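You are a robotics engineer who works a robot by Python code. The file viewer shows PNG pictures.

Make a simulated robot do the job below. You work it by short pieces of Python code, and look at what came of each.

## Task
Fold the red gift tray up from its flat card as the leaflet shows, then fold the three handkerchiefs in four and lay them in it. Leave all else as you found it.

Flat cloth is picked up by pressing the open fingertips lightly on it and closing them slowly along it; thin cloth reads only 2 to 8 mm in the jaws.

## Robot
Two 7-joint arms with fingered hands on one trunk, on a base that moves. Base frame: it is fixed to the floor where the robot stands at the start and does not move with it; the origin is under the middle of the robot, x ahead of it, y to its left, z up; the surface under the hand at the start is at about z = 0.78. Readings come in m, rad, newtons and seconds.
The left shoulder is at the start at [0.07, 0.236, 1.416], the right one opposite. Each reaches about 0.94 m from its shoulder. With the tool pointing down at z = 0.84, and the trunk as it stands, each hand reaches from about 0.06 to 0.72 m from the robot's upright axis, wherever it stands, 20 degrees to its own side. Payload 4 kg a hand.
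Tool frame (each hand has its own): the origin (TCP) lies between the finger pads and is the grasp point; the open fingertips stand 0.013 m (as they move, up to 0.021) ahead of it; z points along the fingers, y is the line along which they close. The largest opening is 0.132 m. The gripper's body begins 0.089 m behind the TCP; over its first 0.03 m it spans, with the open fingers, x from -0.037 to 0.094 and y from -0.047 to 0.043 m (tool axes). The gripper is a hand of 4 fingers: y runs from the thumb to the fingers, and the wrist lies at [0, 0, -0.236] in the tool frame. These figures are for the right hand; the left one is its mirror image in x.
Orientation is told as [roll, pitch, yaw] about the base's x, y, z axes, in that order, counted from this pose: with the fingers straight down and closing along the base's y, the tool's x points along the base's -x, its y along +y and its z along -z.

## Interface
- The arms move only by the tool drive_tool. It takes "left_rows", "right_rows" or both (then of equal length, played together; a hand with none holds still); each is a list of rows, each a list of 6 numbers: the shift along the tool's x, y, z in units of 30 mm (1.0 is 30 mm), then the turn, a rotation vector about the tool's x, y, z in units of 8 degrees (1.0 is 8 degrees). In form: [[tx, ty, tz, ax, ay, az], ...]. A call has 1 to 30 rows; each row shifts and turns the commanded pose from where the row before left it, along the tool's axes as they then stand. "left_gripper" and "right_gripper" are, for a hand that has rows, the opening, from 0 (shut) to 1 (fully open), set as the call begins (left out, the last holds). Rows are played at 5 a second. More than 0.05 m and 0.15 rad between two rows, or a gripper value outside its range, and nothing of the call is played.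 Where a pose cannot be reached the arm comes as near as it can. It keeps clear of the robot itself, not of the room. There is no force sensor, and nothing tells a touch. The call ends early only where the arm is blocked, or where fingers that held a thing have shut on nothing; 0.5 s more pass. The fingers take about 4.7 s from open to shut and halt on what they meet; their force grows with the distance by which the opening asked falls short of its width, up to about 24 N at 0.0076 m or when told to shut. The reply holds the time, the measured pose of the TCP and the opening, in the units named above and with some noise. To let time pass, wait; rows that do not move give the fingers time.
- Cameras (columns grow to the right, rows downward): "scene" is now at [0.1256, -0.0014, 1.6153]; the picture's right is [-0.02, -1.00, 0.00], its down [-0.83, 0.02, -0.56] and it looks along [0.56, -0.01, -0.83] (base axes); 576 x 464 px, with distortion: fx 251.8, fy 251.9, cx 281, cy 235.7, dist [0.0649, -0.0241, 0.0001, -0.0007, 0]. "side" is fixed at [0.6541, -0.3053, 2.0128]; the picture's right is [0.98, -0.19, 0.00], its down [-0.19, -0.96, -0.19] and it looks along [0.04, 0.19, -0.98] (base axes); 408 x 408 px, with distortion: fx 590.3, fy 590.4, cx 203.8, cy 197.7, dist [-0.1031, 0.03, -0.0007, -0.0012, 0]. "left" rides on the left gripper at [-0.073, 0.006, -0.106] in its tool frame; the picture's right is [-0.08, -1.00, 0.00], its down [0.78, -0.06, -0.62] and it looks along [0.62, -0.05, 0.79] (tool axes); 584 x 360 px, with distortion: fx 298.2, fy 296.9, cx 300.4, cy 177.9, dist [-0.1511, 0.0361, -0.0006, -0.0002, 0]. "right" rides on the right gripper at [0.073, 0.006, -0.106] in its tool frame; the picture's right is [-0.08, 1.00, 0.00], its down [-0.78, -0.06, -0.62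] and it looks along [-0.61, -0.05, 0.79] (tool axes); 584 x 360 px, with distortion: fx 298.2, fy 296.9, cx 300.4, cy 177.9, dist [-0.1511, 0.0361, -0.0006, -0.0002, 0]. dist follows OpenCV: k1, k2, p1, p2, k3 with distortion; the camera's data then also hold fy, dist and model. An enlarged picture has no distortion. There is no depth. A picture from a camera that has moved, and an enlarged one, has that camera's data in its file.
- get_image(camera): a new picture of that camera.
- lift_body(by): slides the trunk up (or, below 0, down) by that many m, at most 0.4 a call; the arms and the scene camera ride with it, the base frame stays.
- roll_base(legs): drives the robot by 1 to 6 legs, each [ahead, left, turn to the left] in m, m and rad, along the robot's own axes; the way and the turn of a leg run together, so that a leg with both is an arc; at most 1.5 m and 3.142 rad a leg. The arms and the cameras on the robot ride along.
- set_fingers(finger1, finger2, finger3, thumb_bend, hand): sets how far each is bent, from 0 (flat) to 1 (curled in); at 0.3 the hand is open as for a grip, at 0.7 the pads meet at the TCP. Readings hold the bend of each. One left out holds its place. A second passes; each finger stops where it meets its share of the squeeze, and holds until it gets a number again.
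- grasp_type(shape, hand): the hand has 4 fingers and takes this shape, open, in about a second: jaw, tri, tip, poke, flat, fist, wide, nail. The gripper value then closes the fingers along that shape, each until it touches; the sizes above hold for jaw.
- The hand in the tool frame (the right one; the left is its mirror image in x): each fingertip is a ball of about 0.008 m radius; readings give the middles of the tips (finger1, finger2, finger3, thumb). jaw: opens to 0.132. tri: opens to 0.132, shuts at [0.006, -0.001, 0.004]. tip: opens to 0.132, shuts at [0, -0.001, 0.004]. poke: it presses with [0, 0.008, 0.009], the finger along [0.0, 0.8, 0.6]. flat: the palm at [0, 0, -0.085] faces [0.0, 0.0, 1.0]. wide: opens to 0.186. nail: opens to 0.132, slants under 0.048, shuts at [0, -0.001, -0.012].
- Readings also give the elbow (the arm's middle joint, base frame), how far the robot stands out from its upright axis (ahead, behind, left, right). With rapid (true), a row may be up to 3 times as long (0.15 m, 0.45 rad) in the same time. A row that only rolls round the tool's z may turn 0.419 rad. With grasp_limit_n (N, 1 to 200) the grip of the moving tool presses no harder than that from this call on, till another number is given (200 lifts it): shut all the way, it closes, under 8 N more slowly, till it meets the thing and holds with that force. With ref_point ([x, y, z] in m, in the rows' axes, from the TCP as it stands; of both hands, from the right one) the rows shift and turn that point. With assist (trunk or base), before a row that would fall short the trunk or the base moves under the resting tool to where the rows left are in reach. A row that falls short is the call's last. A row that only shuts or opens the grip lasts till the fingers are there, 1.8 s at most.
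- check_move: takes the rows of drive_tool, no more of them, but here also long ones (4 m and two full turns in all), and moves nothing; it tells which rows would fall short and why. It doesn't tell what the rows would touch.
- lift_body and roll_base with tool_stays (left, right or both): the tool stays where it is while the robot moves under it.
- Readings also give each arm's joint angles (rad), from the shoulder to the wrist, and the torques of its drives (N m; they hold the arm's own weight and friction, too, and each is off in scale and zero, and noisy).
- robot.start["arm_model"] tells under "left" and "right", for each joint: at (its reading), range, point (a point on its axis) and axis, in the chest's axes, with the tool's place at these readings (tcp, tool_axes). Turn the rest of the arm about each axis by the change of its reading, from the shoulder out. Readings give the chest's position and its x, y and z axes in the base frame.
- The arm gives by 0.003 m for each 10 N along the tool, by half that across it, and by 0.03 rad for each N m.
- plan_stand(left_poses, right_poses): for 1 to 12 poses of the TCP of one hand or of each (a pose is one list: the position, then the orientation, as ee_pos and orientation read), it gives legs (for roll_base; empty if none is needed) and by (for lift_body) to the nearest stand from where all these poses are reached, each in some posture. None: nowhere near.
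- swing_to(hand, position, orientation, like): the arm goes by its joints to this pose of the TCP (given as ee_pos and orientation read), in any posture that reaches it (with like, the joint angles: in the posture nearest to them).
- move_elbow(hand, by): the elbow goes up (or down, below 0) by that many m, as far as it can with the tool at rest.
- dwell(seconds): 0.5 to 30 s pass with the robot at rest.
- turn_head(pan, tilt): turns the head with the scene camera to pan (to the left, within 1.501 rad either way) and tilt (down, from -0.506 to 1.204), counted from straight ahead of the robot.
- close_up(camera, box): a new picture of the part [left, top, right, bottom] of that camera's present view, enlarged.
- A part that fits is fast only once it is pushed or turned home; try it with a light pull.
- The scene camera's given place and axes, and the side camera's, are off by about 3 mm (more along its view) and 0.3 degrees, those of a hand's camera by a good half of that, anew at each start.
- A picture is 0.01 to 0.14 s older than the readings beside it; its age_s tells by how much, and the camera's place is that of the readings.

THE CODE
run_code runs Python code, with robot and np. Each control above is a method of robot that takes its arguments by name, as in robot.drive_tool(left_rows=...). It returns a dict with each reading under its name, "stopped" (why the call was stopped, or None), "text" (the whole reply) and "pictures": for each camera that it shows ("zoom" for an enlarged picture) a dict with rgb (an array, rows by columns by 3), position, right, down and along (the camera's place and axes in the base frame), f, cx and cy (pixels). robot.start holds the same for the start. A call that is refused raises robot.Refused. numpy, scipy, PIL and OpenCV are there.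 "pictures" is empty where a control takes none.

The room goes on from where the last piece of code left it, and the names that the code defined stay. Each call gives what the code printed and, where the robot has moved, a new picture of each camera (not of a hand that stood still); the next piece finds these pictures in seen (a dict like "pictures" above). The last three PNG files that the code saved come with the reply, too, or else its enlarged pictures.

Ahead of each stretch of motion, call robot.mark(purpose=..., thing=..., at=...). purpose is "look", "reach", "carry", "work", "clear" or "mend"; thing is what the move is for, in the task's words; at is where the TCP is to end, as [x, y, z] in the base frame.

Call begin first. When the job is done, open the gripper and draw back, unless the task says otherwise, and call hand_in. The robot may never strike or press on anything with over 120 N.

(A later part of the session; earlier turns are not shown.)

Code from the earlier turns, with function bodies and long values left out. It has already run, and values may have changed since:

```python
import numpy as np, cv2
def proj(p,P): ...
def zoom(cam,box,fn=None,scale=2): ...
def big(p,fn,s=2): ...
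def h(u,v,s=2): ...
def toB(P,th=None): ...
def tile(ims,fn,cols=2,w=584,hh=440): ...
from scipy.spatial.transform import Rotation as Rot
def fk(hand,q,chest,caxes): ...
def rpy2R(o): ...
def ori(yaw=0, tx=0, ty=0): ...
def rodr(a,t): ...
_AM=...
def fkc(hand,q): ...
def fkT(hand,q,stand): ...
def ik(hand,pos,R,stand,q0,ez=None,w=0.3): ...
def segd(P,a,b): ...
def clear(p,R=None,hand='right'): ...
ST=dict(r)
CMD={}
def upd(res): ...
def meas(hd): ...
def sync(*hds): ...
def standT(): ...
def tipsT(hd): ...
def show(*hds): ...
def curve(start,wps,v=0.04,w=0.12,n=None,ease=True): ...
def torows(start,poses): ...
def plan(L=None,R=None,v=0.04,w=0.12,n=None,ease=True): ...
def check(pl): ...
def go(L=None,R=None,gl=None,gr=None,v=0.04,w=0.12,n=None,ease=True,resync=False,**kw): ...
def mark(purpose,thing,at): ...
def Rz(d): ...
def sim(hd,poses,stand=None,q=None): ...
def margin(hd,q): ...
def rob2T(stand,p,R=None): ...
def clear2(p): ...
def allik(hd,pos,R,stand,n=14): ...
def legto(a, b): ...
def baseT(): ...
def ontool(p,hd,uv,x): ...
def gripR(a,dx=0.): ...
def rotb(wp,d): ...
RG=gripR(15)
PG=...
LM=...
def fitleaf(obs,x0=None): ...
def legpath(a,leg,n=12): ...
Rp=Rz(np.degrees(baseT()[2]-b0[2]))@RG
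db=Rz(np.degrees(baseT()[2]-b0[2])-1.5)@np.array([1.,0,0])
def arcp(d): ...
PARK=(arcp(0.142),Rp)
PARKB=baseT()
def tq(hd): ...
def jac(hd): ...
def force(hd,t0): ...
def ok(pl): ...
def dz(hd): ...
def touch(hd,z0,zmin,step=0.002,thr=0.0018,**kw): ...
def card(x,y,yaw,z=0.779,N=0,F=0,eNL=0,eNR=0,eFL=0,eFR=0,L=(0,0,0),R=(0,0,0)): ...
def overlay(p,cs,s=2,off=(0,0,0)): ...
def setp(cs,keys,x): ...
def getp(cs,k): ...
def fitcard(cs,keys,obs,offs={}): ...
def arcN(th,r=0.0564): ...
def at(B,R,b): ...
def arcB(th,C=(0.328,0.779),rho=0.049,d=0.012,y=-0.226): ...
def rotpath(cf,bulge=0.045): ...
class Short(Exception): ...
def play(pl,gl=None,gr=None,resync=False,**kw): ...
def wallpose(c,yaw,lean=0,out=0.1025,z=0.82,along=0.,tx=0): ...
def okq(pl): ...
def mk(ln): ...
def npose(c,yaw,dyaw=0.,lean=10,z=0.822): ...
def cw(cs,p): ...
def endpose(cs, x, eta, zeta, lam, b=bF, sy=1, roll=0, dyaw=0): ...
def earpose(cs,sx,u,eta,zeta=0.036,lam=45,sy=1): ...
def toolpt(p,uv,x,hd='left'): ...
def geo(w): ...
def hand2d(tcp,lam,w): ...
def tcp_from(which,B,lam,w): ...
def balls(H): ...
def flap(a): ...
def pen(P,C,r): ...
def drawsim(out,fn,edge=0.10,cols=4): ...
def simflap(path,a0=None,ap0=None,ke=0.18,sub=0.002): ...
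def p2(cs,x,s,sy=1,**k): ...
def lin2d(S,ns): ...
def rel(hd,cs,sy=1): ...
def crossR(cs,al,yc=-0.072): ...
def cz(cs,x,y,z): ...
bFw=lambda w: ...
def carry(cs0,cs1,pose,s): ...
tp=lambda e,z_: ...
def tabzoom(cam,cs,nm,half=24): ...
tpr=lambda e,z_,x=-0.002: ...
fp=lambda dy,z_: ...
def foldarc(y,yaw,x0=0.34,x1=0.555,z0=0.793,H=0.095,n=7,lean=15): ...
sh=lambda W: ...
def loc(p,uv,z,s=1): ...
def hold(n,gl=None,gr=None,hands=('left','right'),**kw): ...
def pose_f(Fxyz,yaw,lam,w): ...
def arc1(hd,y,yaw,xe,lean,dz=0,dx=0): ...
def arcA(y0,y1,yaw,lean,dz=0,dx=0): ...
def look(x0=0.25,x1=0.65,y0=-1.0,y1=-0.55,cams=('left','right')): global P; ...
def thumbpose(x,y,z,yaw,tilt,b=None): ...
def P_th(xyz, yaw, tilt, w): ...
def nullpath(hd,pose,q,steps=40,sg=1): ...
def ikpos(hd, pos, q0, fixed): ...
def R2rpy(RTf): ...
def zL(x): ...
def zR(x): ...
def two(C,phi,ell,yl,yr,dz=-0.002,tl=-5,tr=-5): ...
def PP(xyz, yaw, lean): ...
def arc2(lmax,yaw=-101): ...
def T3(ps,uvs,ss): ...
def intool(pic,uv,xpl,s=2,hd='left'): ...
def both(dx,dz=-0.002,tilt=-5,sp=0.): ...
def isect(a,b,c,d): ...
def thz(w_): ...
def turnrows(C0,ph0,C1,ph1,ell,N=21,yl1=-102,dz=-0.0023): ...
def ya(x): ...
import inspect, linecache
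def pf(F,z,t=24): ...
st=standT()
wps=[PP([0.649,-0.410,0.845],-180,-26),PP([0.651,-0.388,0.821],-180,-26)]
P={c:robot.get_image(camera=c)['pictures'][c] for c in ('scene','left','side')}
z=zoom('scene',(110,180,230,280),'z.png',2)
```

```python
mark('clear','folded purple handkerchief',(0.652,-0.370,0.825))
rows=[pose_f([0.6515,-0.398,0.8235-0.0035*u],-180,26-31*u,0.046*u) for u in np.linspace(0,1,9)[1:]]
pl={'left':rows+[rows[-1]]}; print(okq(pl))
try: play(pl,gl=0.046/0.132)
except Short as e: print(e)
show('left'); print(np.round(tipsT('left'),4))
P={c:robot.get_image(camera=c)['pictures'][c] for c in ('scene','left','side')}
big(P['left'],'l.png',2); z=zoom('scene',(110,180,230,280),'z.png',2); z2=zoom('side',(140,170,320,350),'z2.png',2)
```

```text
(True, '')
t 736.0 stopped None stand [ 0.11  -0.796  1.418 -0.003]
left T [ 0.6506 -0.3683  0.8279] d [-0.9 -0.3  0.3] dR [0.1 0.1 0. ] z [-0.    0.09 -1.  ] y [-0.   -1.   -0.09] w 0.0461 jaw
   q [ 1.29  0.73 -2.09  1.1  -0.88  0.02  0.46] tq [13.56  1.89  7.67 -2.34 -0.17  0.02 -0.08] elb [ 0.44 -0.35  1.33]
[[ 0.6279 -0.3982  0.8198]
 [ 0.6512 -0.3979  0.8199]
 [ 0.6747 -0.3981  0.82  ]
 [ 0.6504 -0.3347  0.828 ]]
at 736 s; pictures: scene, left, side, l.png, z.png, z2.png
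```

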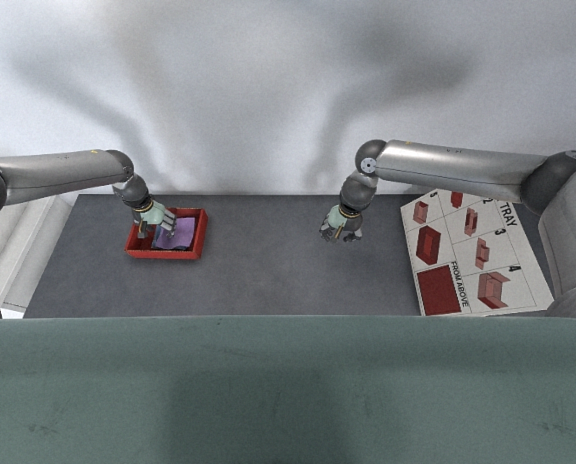

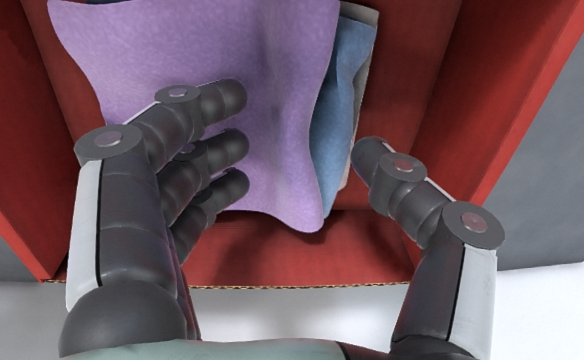

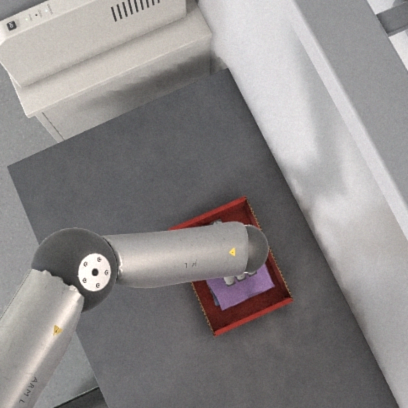

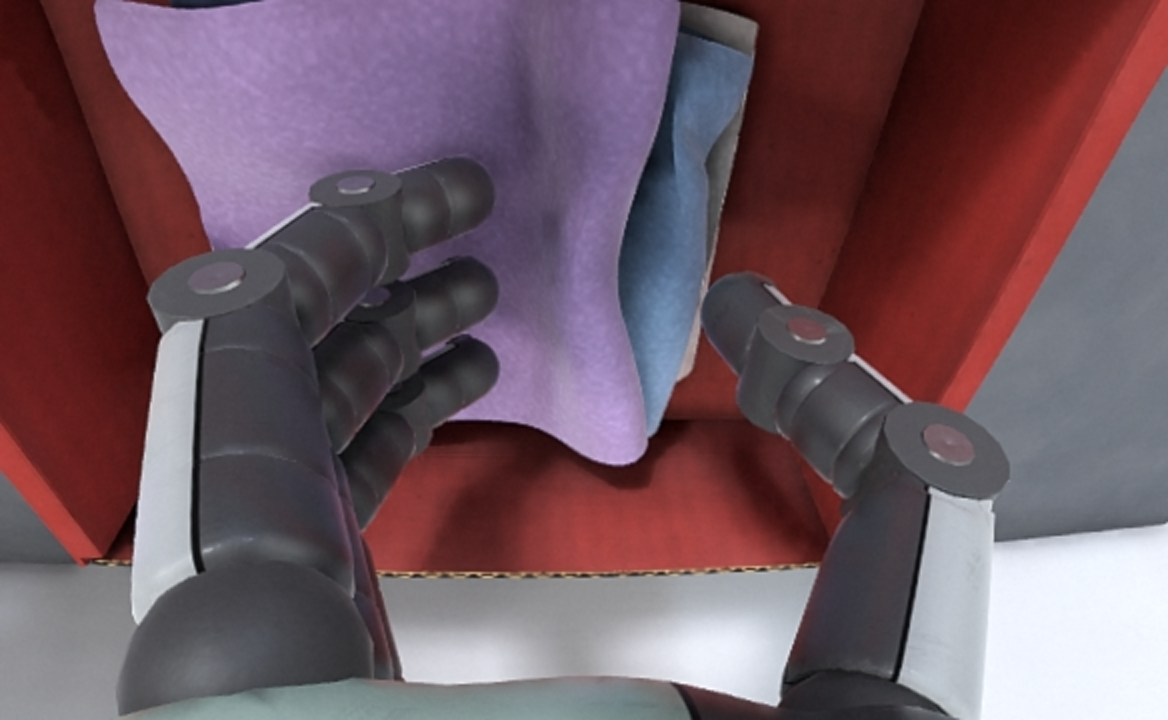

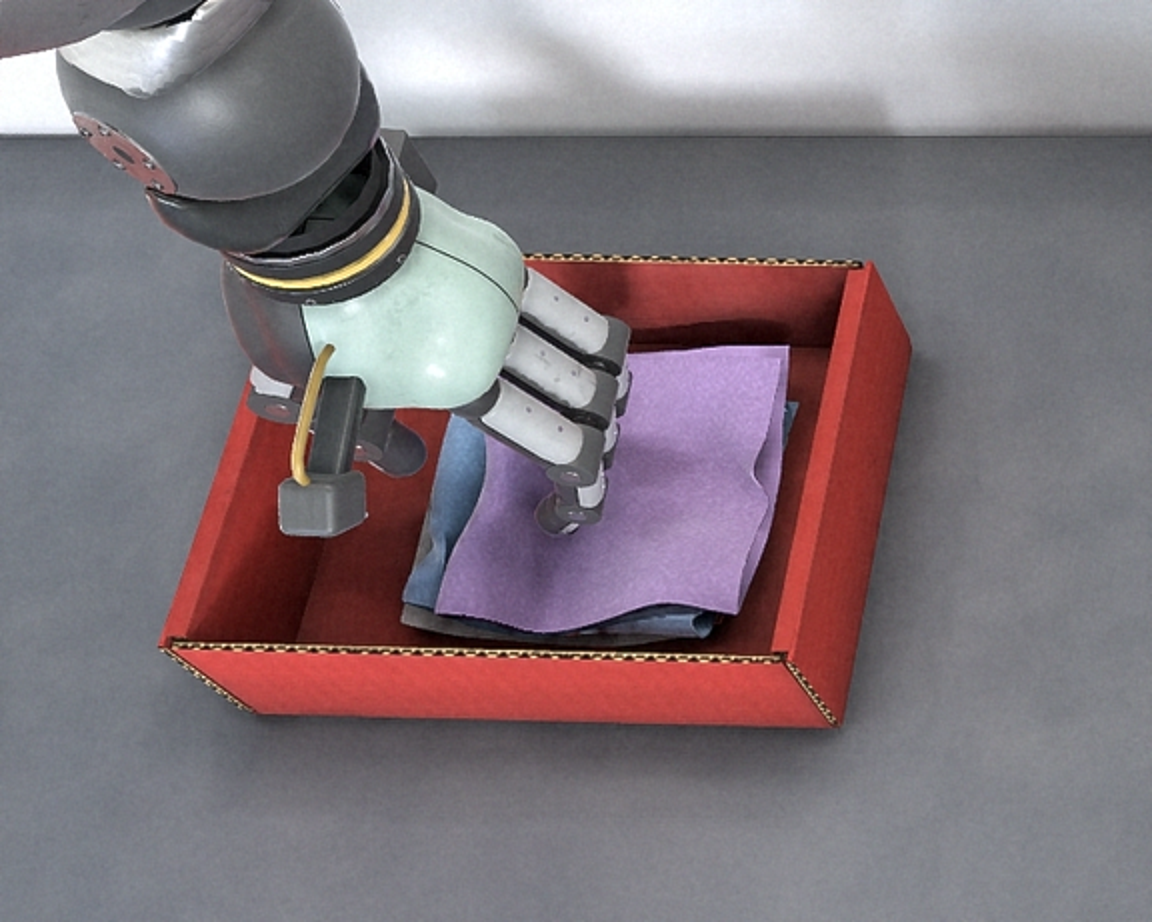

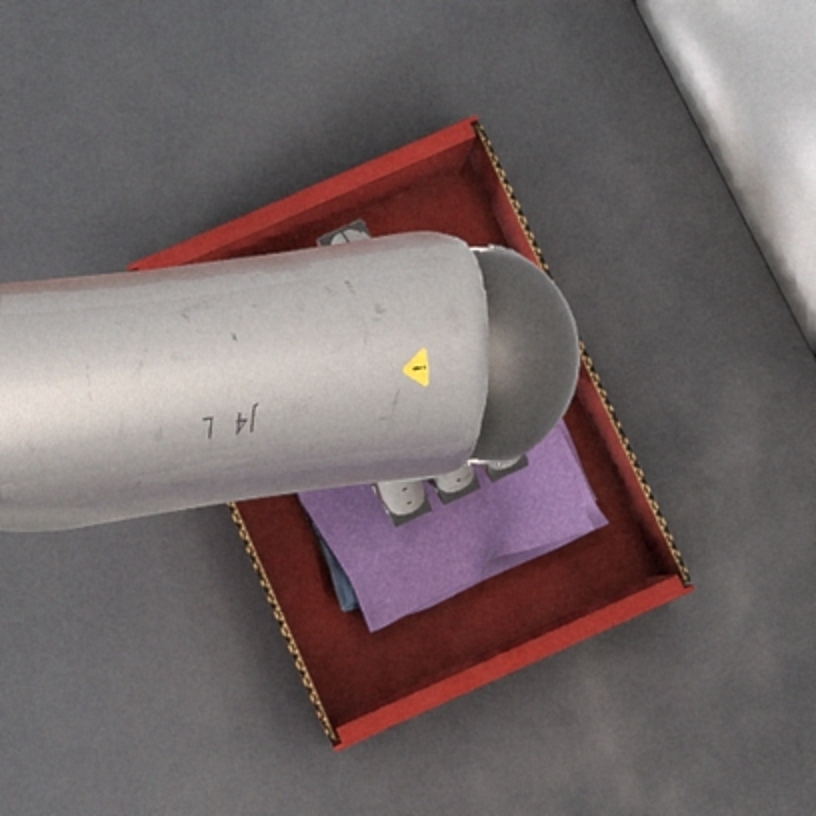

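```python
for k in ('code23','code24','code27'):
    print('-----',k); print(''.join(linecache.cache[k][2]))
print(PARK,PARKB,Rp,db,RG,PG,LM)
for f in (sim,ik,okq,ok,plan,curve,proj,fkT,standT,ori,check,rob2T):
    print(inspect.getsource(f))
zq=zoom('scene',(385,170,575,330),'z.png',2)
```

```text
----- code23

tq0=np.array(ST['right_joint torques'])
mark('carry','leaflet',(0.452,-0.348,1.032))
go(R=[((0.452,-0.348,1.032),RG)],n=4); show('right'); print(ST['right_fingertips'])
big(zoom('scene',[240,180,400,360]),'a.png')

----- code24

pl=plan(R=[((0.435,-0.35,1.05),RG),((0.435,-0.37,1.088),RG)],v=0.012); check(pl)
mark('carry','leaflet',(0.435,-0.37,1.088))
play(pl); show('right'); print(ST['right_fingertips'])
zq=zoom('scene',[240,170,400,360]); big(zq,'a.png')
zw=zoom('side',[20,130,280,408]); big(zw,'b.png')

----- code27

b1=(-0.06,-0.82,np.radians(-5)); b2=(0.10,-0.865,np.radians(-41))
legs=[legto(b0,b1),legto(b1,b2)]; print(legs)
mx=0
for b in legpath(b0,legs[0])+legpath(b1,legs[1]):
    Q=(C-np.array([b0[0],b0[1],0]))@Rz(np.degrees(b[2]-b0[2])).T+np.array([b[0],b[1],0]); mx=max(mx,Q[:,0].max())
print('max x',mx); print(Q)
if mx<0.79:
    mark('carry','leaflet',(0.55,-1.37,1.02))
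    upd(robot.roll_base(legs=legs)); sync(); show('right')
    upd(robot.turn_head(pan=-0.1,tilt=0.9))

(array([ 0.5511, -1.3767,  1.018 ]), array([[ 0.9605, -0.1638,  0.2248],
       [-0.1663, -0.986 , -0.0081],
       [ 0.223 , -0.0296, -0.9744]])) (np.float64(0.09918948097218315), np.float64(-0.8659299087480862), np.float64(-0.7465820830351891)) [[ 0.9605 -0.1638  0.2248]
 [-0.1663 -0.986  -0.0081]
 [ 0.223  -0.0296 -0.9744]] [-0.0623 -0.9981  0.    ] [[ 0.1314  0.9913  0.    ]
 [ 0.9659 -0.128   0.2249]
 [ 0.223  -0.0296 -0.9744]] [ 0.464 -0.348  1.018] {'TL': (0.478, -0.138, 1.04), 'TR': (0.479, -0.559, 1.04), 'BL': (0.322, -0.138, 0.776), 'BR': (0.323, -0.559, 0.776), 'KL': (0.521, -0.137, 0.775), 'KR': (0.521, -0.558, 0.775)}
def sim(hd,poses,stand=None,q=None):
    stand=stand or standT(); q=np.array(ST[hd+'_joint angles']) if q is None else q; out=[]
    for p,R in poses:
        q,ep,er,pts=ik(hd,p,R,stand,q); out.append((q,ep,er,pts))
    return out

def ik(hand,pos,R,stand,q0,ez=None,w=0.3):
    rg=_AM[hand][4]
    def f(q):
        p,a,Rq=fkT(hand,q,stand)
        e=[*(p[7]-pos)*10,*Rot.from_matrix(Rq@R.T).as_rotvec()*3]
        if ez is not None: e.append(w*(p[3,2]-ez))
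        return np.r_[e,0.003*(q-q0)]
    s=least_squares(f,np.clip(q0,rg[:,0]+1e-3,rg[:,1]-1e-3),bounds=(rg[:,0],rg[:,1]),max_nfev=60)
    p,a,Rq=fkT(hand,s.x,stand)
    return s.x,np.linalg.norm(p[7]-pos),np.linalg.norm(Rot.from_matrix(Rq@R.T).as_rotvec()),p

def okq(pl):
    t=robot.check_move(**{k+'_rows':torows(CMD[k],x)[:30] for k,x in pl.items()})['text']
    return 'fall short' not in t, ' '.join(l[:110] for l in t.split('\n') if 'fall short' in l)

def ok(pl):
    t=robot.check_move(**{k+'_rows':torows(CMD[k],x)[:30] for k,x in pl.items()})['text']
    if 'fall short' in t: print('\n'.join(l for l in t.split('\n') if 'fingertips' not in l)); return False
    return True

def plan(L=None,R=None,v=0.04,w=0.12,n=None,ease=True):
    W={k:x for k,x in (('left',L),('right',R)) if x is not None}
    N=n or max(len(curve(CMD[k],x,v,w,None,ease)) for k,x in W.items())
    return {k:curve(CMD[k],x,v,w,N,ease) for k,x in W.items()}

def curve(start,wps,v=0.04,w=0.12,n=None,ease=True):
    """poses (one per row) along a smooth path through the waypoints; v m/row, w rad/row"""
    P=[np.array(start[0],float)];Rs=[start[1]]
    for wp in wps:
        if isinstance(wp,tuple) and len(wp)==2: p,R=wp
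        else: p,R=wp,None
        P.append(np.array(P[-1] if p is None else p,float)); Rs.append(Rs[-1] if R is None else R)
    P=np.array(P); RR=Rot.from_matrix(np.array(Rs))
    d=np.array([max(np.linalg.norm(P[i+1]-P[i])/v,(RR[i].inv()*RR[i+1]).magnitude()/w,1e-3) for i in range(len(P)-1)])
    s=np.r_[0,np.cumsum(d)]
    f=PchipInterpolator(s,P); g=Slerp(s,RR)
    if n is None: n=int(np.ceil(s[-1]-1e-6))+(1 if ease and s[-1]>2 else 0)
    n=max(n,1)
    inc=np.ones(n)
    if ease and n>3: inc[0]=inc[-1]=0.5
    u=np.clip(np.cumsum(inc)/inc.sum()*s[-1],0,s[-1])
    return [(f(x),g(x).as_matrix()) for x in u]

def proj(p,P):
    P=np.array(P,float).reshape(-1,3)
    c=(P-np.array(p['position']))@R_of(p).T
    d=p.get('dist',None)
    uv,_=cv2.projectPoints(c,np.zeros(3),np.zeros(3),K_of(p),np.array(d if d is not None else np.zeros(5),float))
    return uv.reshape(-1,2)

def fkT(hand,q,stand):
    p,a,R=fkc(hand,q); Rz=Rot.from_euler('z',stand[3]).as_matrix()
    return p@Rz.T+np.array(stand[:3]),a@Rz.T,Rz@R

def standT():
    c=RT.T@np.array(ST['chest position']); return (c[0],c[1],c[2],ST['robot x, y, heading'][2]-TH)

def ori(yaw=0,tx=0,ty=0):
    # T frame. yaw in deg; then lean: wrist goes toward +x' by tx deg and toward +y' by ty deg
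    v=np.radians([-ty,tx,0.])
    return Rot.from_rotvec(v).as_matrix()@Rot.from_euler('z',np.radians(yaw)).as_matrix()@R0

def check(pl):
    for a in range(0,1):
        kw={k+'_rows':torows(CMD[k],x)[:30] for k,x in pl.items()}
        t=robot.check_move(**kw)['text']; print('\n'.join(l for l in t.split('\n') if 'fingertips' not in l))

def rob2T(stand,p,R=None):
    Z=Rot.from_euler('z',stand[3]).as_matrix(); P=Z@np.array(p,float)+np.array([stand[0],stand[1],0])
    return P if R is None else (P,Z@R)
at 736 s; pictures: z.png
```

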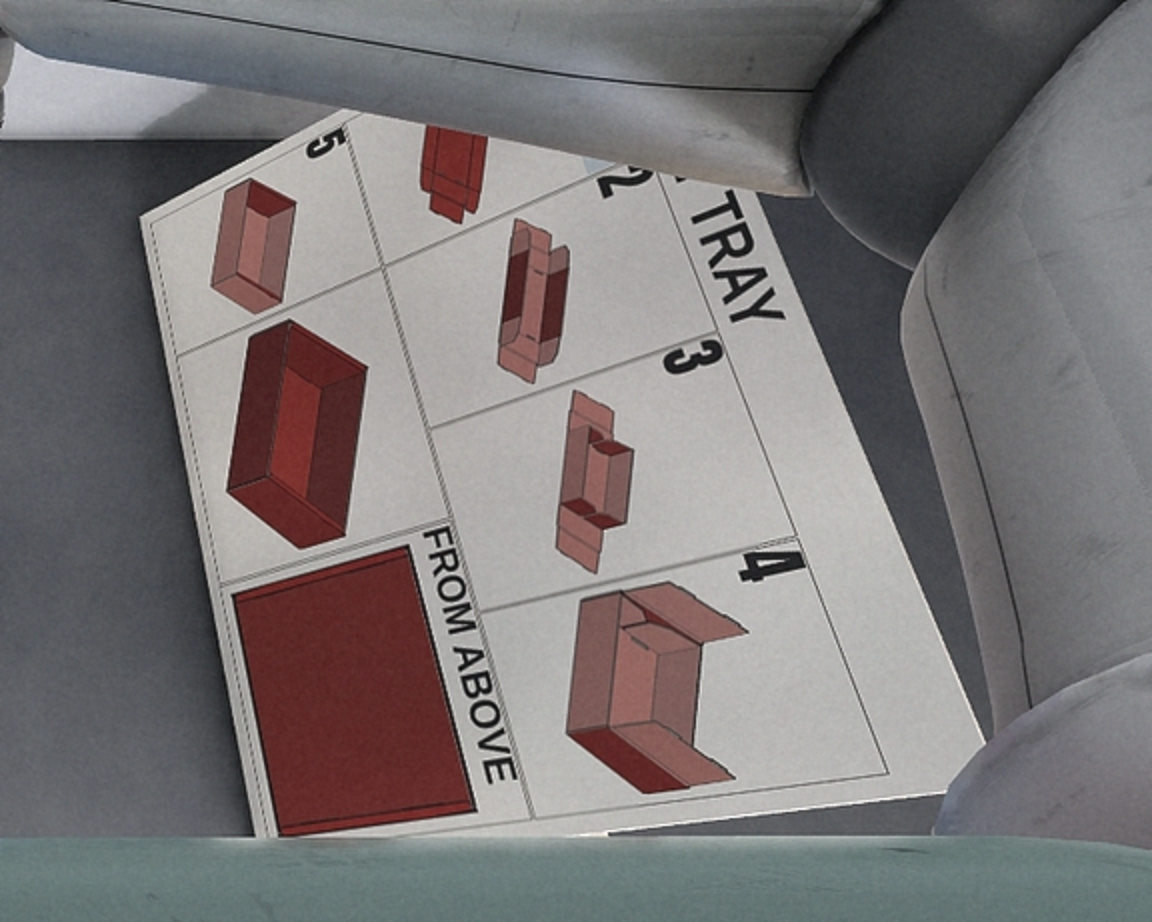

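```python
from PIL import ImageDraw
RG=gripR(15); PG=np.array([0.464,-0.348,1.018])
dR=Rp@RG.T; print(np.degrees(Rot.from_matrix(dR).as_rotvec()))
Lp={k:Rz(-93.6)@(np.array(v)-PG)+PARK[0] for k,v in LM.items()}
for k,v in Lp.items(): print(k,np.round(v,3),np.round(proj(zq,toB(v))[0]*2,0))
print('BL',loc(zq,(140,217),0.776,2),'front',loc(zq,(254,835),0.776,2),'top',loc(zq,(762,193),1.04,2),loc(zq,(985,740),1.04,2))
rg=_AM['right'][4]; print(rg)
st=standT()
pre=(PARK[0]+[0,0.0,0.07],Rp)
wp=[((0.56,-1.10,1.03),ori(-70,0,0)),((0.55,-1.25,1.10),ori(-130,-8,0)),(PARK[0]+[-0.005,0.0,0.075],Rp),PARK]
pl=plan(R=wp,v=0.04,w=0.14); print(len(pl['right'])); check(pl)
for x in sim('right',pl['right'])[::2]: print(np.round(x[0],2),'%.3f %.3f'%x[1:3],np.round(x[3][3],2),np.round(x[3][7],2))
```

```text
[ -0.      -0.     -92.0743]
TL [ 0.76  -1.404  1.04 ] [645. -57.]
TR [ 0.34  -1.378  1.04 ] [982. 783.]
BL [ 0.77  -1.248  0.776] [123. 213.]
BR [ 0.349 -1.223  0.776] [236. 865.]
KL [ 0.758 -1.447  0.775] [423. 229.]
KR [ 0.338 -1.42   0.775] [606. 887.]
BL [ 0.7671 -1.2585  0.776 ] front [ 0.3654 -1.2363  0.776 ] top [ 0.6082 -1.4023  1.04  ] [ 0.356 -1.387  1.04 ]
[[-1.1519  2.9671]
 [-0.4014  2.5656]
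 [-2.5656  2.5656]
 [ 0.0349  2.5133]
 [-1.4661  1.4661]
 [-2.0071  2.0071]
 [-3.002   3.002 ]]
24
right hand would fall short: row 18, 19, 20, 21, 22 (row 18: joint 7 at its end (1 is at the shoulder); short by 0.015 m and 0.105 rad; another posture of the arm reaches the last pose; with assist the robot looks for a place from which the rows are in reach)
[ 1.21  0.66 -1.68  1.67 -1.27 -0.31  1.48] 0.000 0.000 [ 0.45 -1.22  1.31] [ 0.58 -0.99  0.91]
[ 1.27  0.81 -1.61  1.83 -1.37 -0.26  1.76] 0.000 0.000 [ 0.42 -1.26  1.34] [ 0.57 -1.03  0.97]
[ 1.33  0.95 -1.56  1.92 -1.45 -0.19  2.01] 0.000 0.000 [ 0.4  -1.3   1.36] [ 0.56 -1.07  1.01]
[ 1.39  1.07 -1.55  1.97 -1.47 -0.14  2.21] 0.000 0.000 [ 0.37 -1.32  1.38] [ 0.56 -1.11  1.04]
[ 1.43  1.2  -1.53  2.   -1.47 -0.1   2.38] 0.000 0.000 [ 0.33 -1.34  1.4 ] [ 0.56 -1.16  1.07]
[ 1.48  1.31 -1.52  2.01 -1.47 -0.08  2.55] 0.000 0.000 [ 0.29 -1.36  1.41] [ 0.55 -1.19  1.09]
[ 1.49  1.4  -1.5   1.99 -1.46 -0.08  2.72] 0.000 0.000 [ 0.26 -1.37  1.41] [ 0.55 -1.23  1.1 ]
[ 1.48  1.47 -1.5   1.94 -1.42 -0.08  2.87] 0.000 0.000 [ 0.24 -1.37  1.41] [ 0.55 -1.27  1.1 ]
[ 1.47  1.54 -1.5   1.85 -1.38 -0.06  2.99] 0.000 0.000 [ 0.22 -1.38  1.42] [ 0.55 -1.31  1.1 ]
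[-0.09  1.43  0.18  1.69 -1.47 -0.11  3.  ] 0.011 0.044 [ 0.2  -1.38  1.37] [ 0.55 -1.36  1.09]
[-0.17  1.34  0.34  1.54 -1.47 -0.14  3.  ] 0.032 0.125 [ 0.19 -1.37  1.34] [ 0.55 -1.4   1.08]
[-0.09  1.16  0.32  1.5  -1.47 -0.34  3.  ] 0.029 0.105 [ 0.19 -1.35  1.29] [ 0.55 -1.4   1.03]
at 736 s; pictures: scene, side
```

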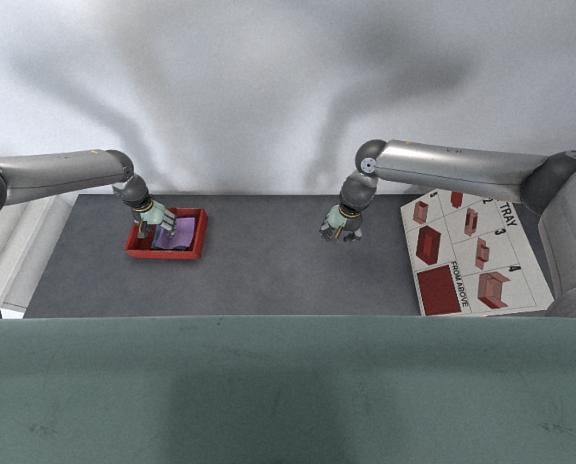

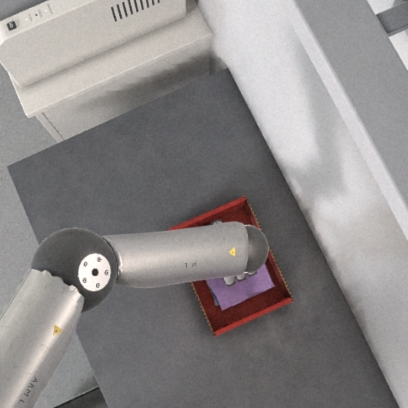

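```python
Rp2=Rz(-1.5)@Rp@np.diag([-1.,-1,1]); RG2=Rz(93.6)@Rp2; print(np.round(RG2,3))
PK=PARK[0]+[0,-0.005,0]
dbk=np.array([-0.0623,-0.9981,0]); Fk=PK-dbk*0.142; Fk[2]=0.776
def arck(d): return Fk+dbk*d+np.array([0,0,np.sqrt(0.2806**2-d*d)])
wpA=[((0.575,-1.10,1.00),ori(-15,-6,0)),((0.555,-1.27,1.09),Rp2),(PK+[-0.005,-0.006,0.062],Rp2)]
wpB=[(PK,Rp2)]
wpC=[(arck(0.10),Rp2),(arck(0.062),Rp2),(arck(0.062)+[0,0,0.04],Rp2)]
wpD=[((0.56,-1.15,1.095),Rz(30)@Rp2),((0.56,-1.0,1.095),Rz(68)@Rp2),((0.55,-0.897,1.095),RG2)]
wpE=[((0.55,-0.897,1.05),RG2),((0.63,-0.897,1.018),RG2),((0.64,-0.897,1.085),RG2)]
q=None; c=CMD['right']
for nm,wp in zip('ABCDE',(wpA,wpB,wpC,wpD,wpE)):
    rows=curve(c,wp,0.04,0.14); o=sim('right',rows,q=q); q=o[-1][0]; c=rows[-1]
    print(nm,len(rows))
    for x in o[::3]+[o[-1]]: print('  ',np.round(x[0],2),'%.3f %.3f'%x[1:3],np.round(x[3][3],2),np.round(x[3][7],2))
allw=wpA+wpB+wpC+wpD+wpE
t=robot.check_move(right_rows=torows(CMD['right'],[(np.array(a,float),b) for a,b in allw]))['text']; print(t[:900])
cL=CMD['left']
wL=[(cL[0]+[0,-0.003,0.04],cL[1]),(np.array([0.635,-0.38,0.915]),ori(-170)),(np.array([0.53,-0.40,0.96]),ori(-135)),(np.array([0.40,-0.42,0.96]),ori(-100))]
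pl=plan(L=wL,R=wpA,v=0.035,w=0.13); print(len(pl['left']),okq(pl))
for x in sim('left',pl['left'])[::4]: print('  ',np.round(x[0],2),'%.3f %.3f'%x[1:3],np.round(x[3][3],2),np.round(x[3][7],2))
```

```text
[[-0.131 -0.991 -0.   ]
 [-0.966  0.128  0.225]
 [-0.223  0.03  -0.974]]
A 13
   [ 1.22  0.67 -1.69  1.68 -1.26 -0.32  1.39] 0.000 0.000 [ 0.45 -1.22  1.31] [ 0.58 -0.99  0.91]
   [ 1.34  0.98 -1.65  1.93 -1.3  -0.29  1.2 ] 0.000 0.000 [ 0.39 -1.3   1.36] [ 0.58 -1.08  0.99]
   [ 1.44  1.29 -1.59  2.04 -1.34 -0.21  0.95] 0.000 0.000 [ 0.3  -1.36  1.4 ] [ 0.57 -1.18  1.06]
   [ 1.48  1.54 -1.55  1.95 -1.31 -0.13  0.59] 0.000 0.000 [ 0.22 -1.38  1.41] [ 0.55 -1.29  1.09]
   [ 1.47  1.6  -1.57  1.69 -1.24 -0.04  0.28] 0.000 0.000 [ 0.2  -1.38  1.42] [ 0.55 -1.39  1.08]
   [ 1.47  1.6  -1.57  1.69 -1.24 -0.04  0.28] 0.000 0.000 [ 0.2  -1.38  1.42] [ 0.55 -1.39  1.08]
B 2
   [ 1.42  1.58 -1.62  1.68 -1.15 -0.05  0.28] 0.000 0.000 [ 0.2  -1.38  1.41] [ 0.55 -1.38  1.05]
   [ 1.37  1.55 -1.67  1.65 -1.05 -0.06  0.28] 0.000 0.000 [ 0.21 -1.38  1.41] [ 0.55 -1.38  1.02]
C 5
   [ 1.38  1.55 -1.66  1.7  -1.08 -0.08  0.32] 0.000 0.000 [ 0.21 -1.38  1.41] [ 0.55 -1.37  1.03]
   [ 1.45  1.53 -1.59  1.9  -1.24 -0.14  0.54] 0.000 0.000 [ 0.22 -1.38  1.41] [ 0.56 -1.3   1.07]
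   [ 1.49  1.54 -1.56  1.91 -1.3  -0.12  0.55] 0.000 0.000 [ 0.22 -1.38  1.42] [ 0.56 -1.3   1.09]
D 13
   [ 1.49  1.52 -1.56  1.95 -1.31 -0.12  0.54] 0.000 0.000 [ 0.22 -1.38  1.41] [ 0.56 -1.28  1.09]
   [ 1.5   1.37 -1.55  2.12 -1.32 -0.11  0.46] 0.000 0.000 [ 0.27 -1.37  1.41] [ 0.56 -1.16  1.09]
   [ 1.5   1.17 -1.55  2.17 -1.33 -0.08  0.29] 0.000 0.000 [ 0.34 -1.34  1.41] [ 0.56 -1.07  1.1 ]
   [ 1.51  0.93 -1.56  2.13 -1.33 -0.04  0.09] 0.000 0.000 [ 0.41 -1.29  1.41] [ 0.56 -0.98  1.1 ]
   [ 1.53  0.71 -1.57  2.07 -1.34  0.01 -0.09] 0.000 0.000 [ 0.46 -1.23  1.41] [ 0.55 -0.9   1.1 ]
   [ 1.53  0.71 -1.57  2.07 -1.34  0.01 -0.09] 0.000 0.000 [ 0.46 -1.23  1.41] [ 0.55 -0.9   1.1 ]
E 6
   [ 1.49  0.7  -1.6   2.05 -1.31 -0.04 -0.12] 0.000 0.000 [ 0.46 -1.23  1.39] [ 0.55 -0.9   1.07]
   [ 1.43  0.59 -1.66  1.67 -1.21 -0.02 -0.38] 0.000 0.000 [ 0.48 -1.2   1.37] [ 0.63 -0.9   1.02]
   [ 1.54  0.59 -1.61  1.7  -1.32  0.07 -0.34] 0.000 0.000 [ 0.48 -1.2   1.41] [ 0.64 -0.9   1.08]
every row is in reach
right fingertips at the last pose, as now bent (base frame): [[0.817, -0.736, 1.077], [0.816, -0.714, 1.082], [0.813, -0.691, 1.087], [0.868, -0.708, 1.082]]
15 (True, '')
   [ 1.31  0.75 -2.08  1.12 -0.91  0.02  0.47] 0.000 0.000 [ 0.44 -0.35  1.33] [ 0.65 -0.37  0.84]
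   [ 1.46  1.   -1.97  1.51 -1.07 -0.03  0.85] 0.000 0.000 [ 0.39 -0.29  1.38] [ 0.61 -0.39  0.93]
   [ 1.47  1.21 -1.93  1.87 -1.15 -0.16  1.42] 0.000 0.000 [ 0.33 -0.25  1.39] [ 0.53 -0.4   0.96]
   [ 1.42  1.39 -1.95  2.17 -1.14 -0.31  1.95] 0.000 0.000 [ 0.27 -0.22  1.39] [ 0.44 -0.41  0.96]
at 736 s; pictures: scene, side
```

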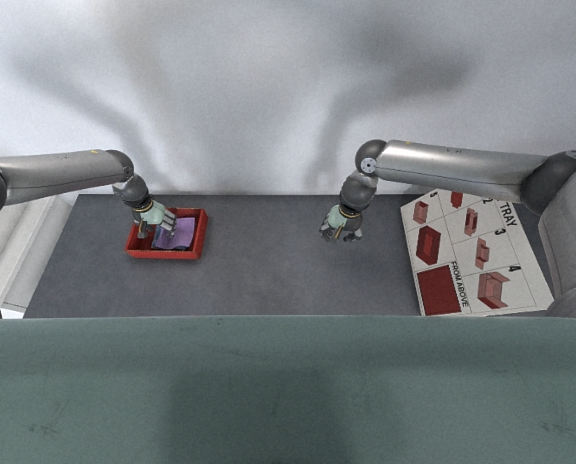

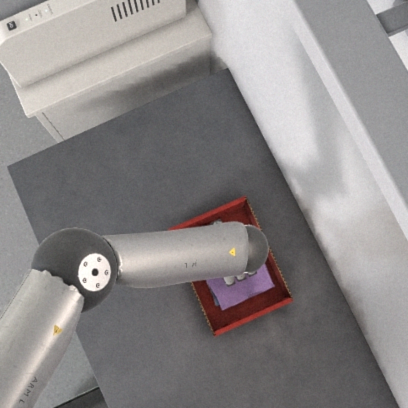

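```python
mark('clear','folded purple handkerchief',(0.635,-0.375,0.89))
try:
    play({'left':curve(CMD['left'],[(cL[0]+[0,-0.002,0.03],cL[1])],n=2,ease=False)})
    wL=[(np.array([0.64,-0.375,0.905]),ori(-173)),(np.array([0.53,-0.40,0.96]),ori(-135)),(np.array([0.40,-0.43,0.96]),ori(-100))]
    pl=plan(L=wL,R=wpA,v=0.035,w=0.13); print(len(pl['left']),okq(pl))
    mark('reach','leaflet',PK)
    play(pl,gr=0.55,grasp_limit_n=200)
except Short as e: print(e)
show()
P={c:robot.get_image(camera=c)['pictures'][c] for c in ('scene','right','side')}
big(P['right'],'l.png',2); z=zoom('scene',(110,180,230,280),'z.png',2); z2=zoom('side',(150,185,310,345),'z2.png',2)
```

```text
15 (True, '')
t 740.4 stopped None stand [ 0.108 -0.797  1.417 -0.003]
left T [ 0.3997 -0.4322  0.9611] d [-0.3 -2.2  1.1] dR [ 0.2 -0.3 -0.1] z [ 0.  0. -1.] y [ 0.98 -0.18  0.  ] w 0.0461 jaw
   q [ 1.32  1.44 -1.89  2.3  -1.14 -0.4   2.17] tq [ 5.6   3.31  8.33  3.59 -0.08  0.24 -0.23] elb [ 0.25 -0.22  1.39]
right T [ 0.5455 -1.388   1.0808] d [-0.7 -0.3  0.8] dR [-0.2  0.2 -0.1] z [ 0.22 -0.02 -0.97] y [0.19 0.98 0.03] w 0.0719 jaw
   q [ 1.47  1.61 -1.56  1.7  -1.25 -0.05  0.28] tq [ 8.49  2.59  8.93 -0.13  0.46 -0.12  0.05] elb [ 0.19 -1.38  1.42]
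at 740 s; pictures: scene, right, left, side, l.png, z.png, z2.png
```

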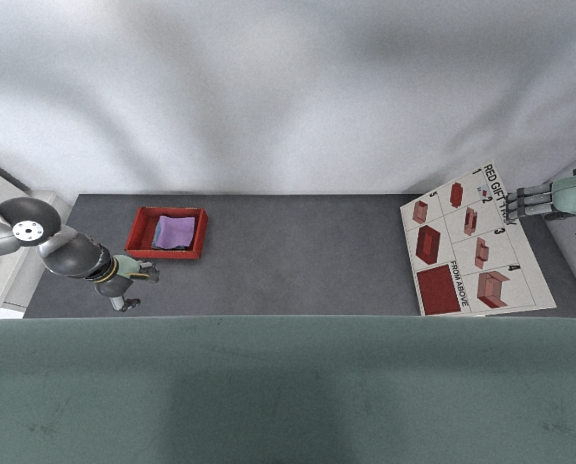

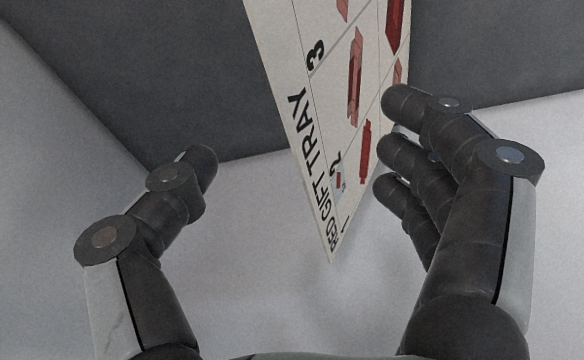

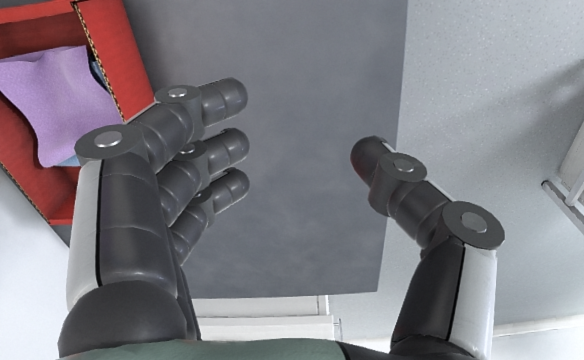

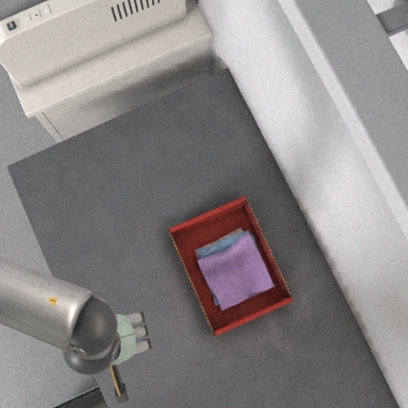

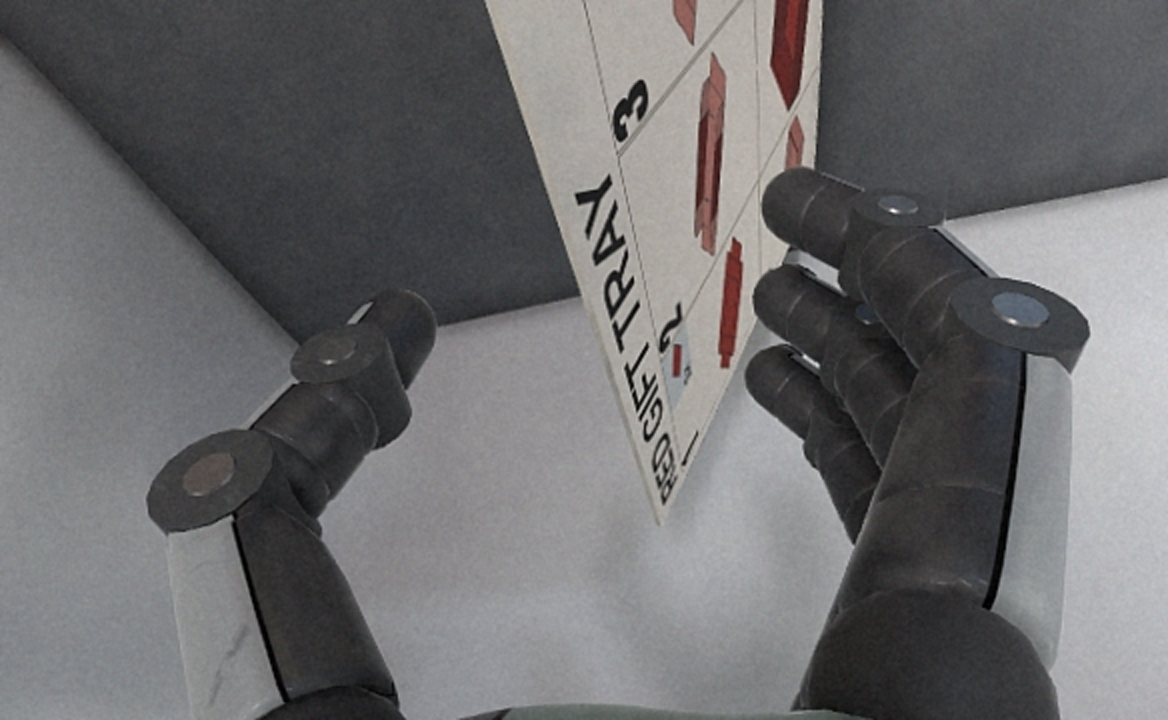

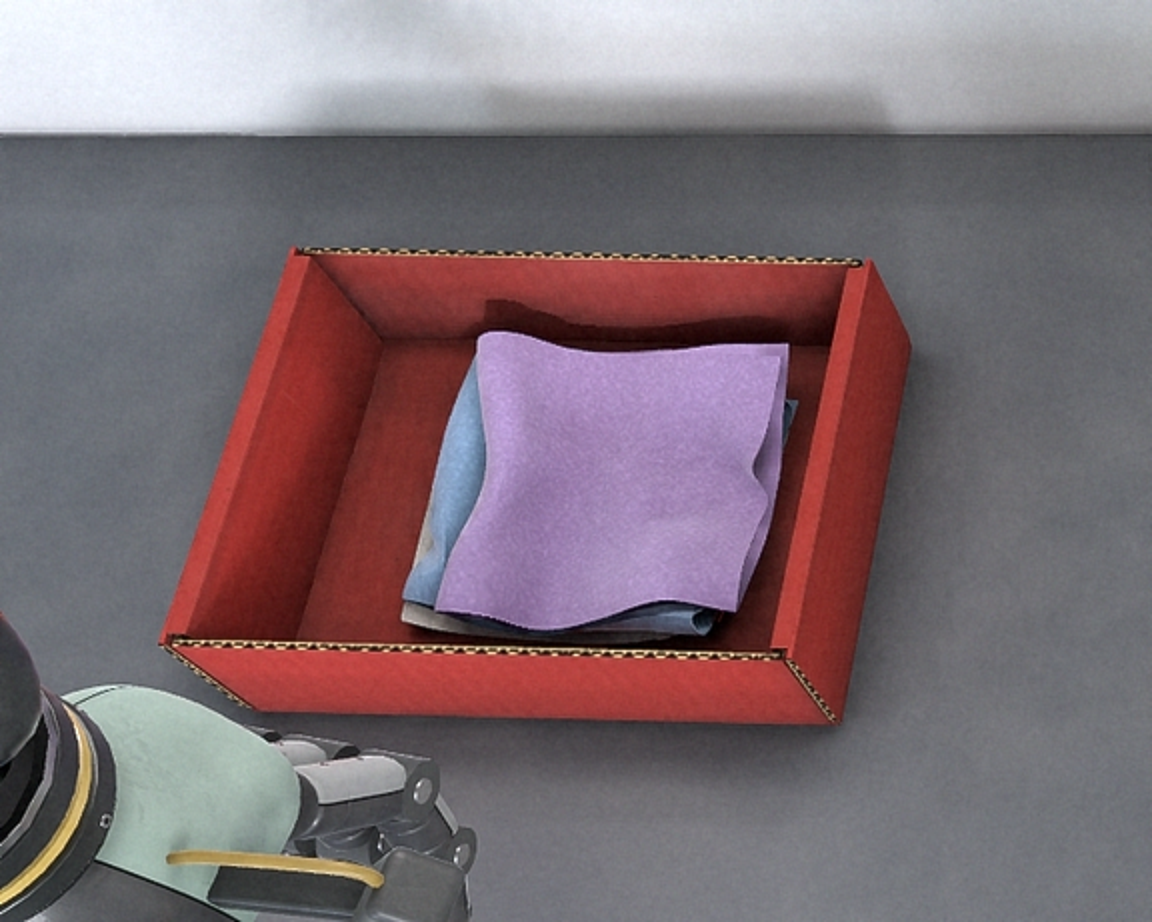

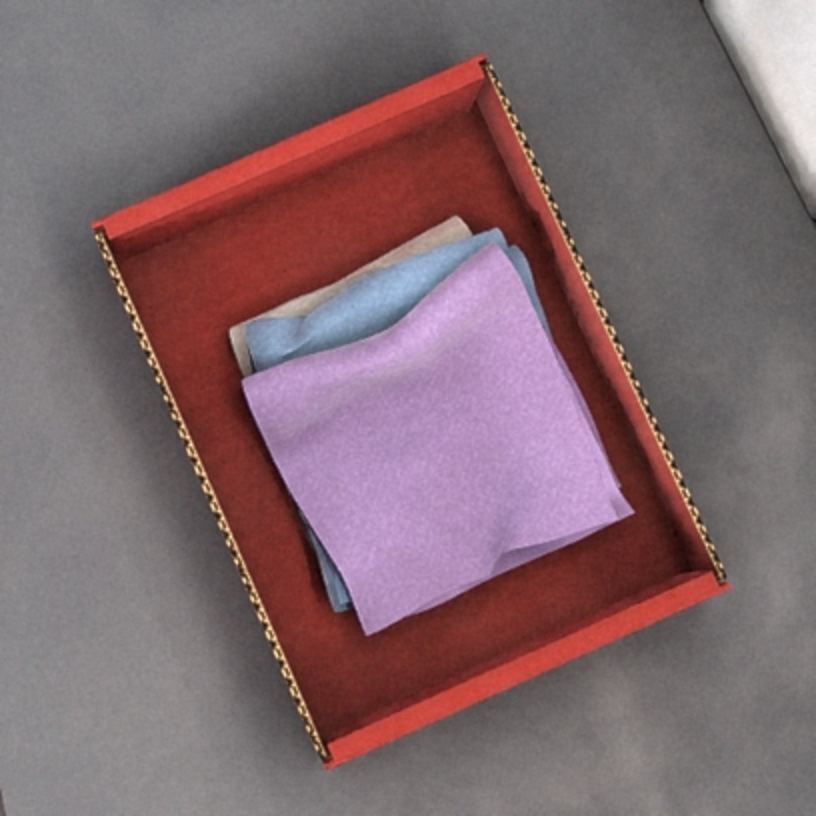

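```python
for a,b in (((482,338),(495,243)),((437,610),(243,378)),((737,611),(366,634)),((788,345),(633,513)),((403,600),(248,322)),((166,643),(95,228)),((872,262),(730,585))):
    print(T3([z,z2],[a,b],[2,2]))
pr=P['right']
print('TL',T3([pr,P['scene']],[(662,523),(492.5,160.5)],[2,1]))
for uv in ((662,523),(581,297),(487,2)): print(np.round(loc(pr,uv,1.040,2),4))
for uv in ((821,5),(815,165)): print(np.round(loc(pr,uv,0.776,2),4))
```

```text
(array([ 0.7101, -0.3508,  0.7998]), array([0.0011, 0.0011]))
(array([ 0.5931, -0.3558,  0.7923]), array([0.0006, 0.0006]))
(array([ 0.5943, -0.4699,  0.789 ]), array([0.0006, 0.0006]))
(array([ 0.7127, -0.4722,  0.7912]), array([0.0001, 0.0001]))
(array([ 0.6048, -0.3339,  0.7773]), array([0.0001, 0.0001]))
(array([ 0.5639, -0.279 ,  0.8276]), array([0.0005, 0.0005]))
(array([ 0.7304, -0.5132,  0.8255]), array([0.0003, 0.0003]))
TL (array([ 0.7571, -1.4105,  1.0357]), array([0.0014, 0.0014]))
[ 0.75   -1.4102  1.04  ]
[ 0.5751 -1.4022  1.04  ]
[ 0.4882 -1.3959  1.04  ]
[ 0.6196 -1.251   0.776 ]
[ 0.7432 -1.258   0.776 ]
at 740 s; pictures: none, as the robot has not moved
```

```python
PK=np.array([0.546,-1.3855,1.017]); Fk=PK-dbk*0.142; Fk[2]=0.775
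mark('reach','leaflet',PK)
try:
    go(R=[(PK,Rp2)],v=0.02)
    go(R=[(PK,Rp2)],gr=0.0,n=1,grasp_limit_n=18); show('right')
    if ST['right_gripper_width']>0.012:
        go(R=[(PK,Rp2)],n=4); show('right')
except Short as e: print(e)
print(ST['right_fingertips'],ST['right_bend'])
P={c:robot.get_image(camera=c)['pictures'][c] for c in ('scene','right')}
big(P['right'],'l.png',2); zq=zoom('scene',(385,150,575,330),'z.png',2)
```

```text
t 746.0 stopped None stand [ 0.107 -0.798  1.417 -0.003]
right T [ 0.5452 -1.3854  1.0189] d [-0.8  0.1  1.9] dR [ 0.3  0.1 -0.1] z [ 0.22 -0.01 -0.97] y [0.19 0.98 0.03] w 0.0075 jaw
   q [ 1.35  1.57 -1.64  1.66 -1.05 -0.05  0.27] tq [ 8.07  3.08  8.05  0.03  0.29  0.06 -0.08] elb [ 0.2  -1.38  1.41]
[[0.023, 0.0114, 0.0046], [0.0, 0.0105, 0.0037], [-0.0231, 0.0108, 0.0045], [-0.0002, -0.0078, 0.0021]] [0.69, 0.69, 0.69, 0.69]
at 746 s; pictures: scene, right, side, l.png, z.png
```

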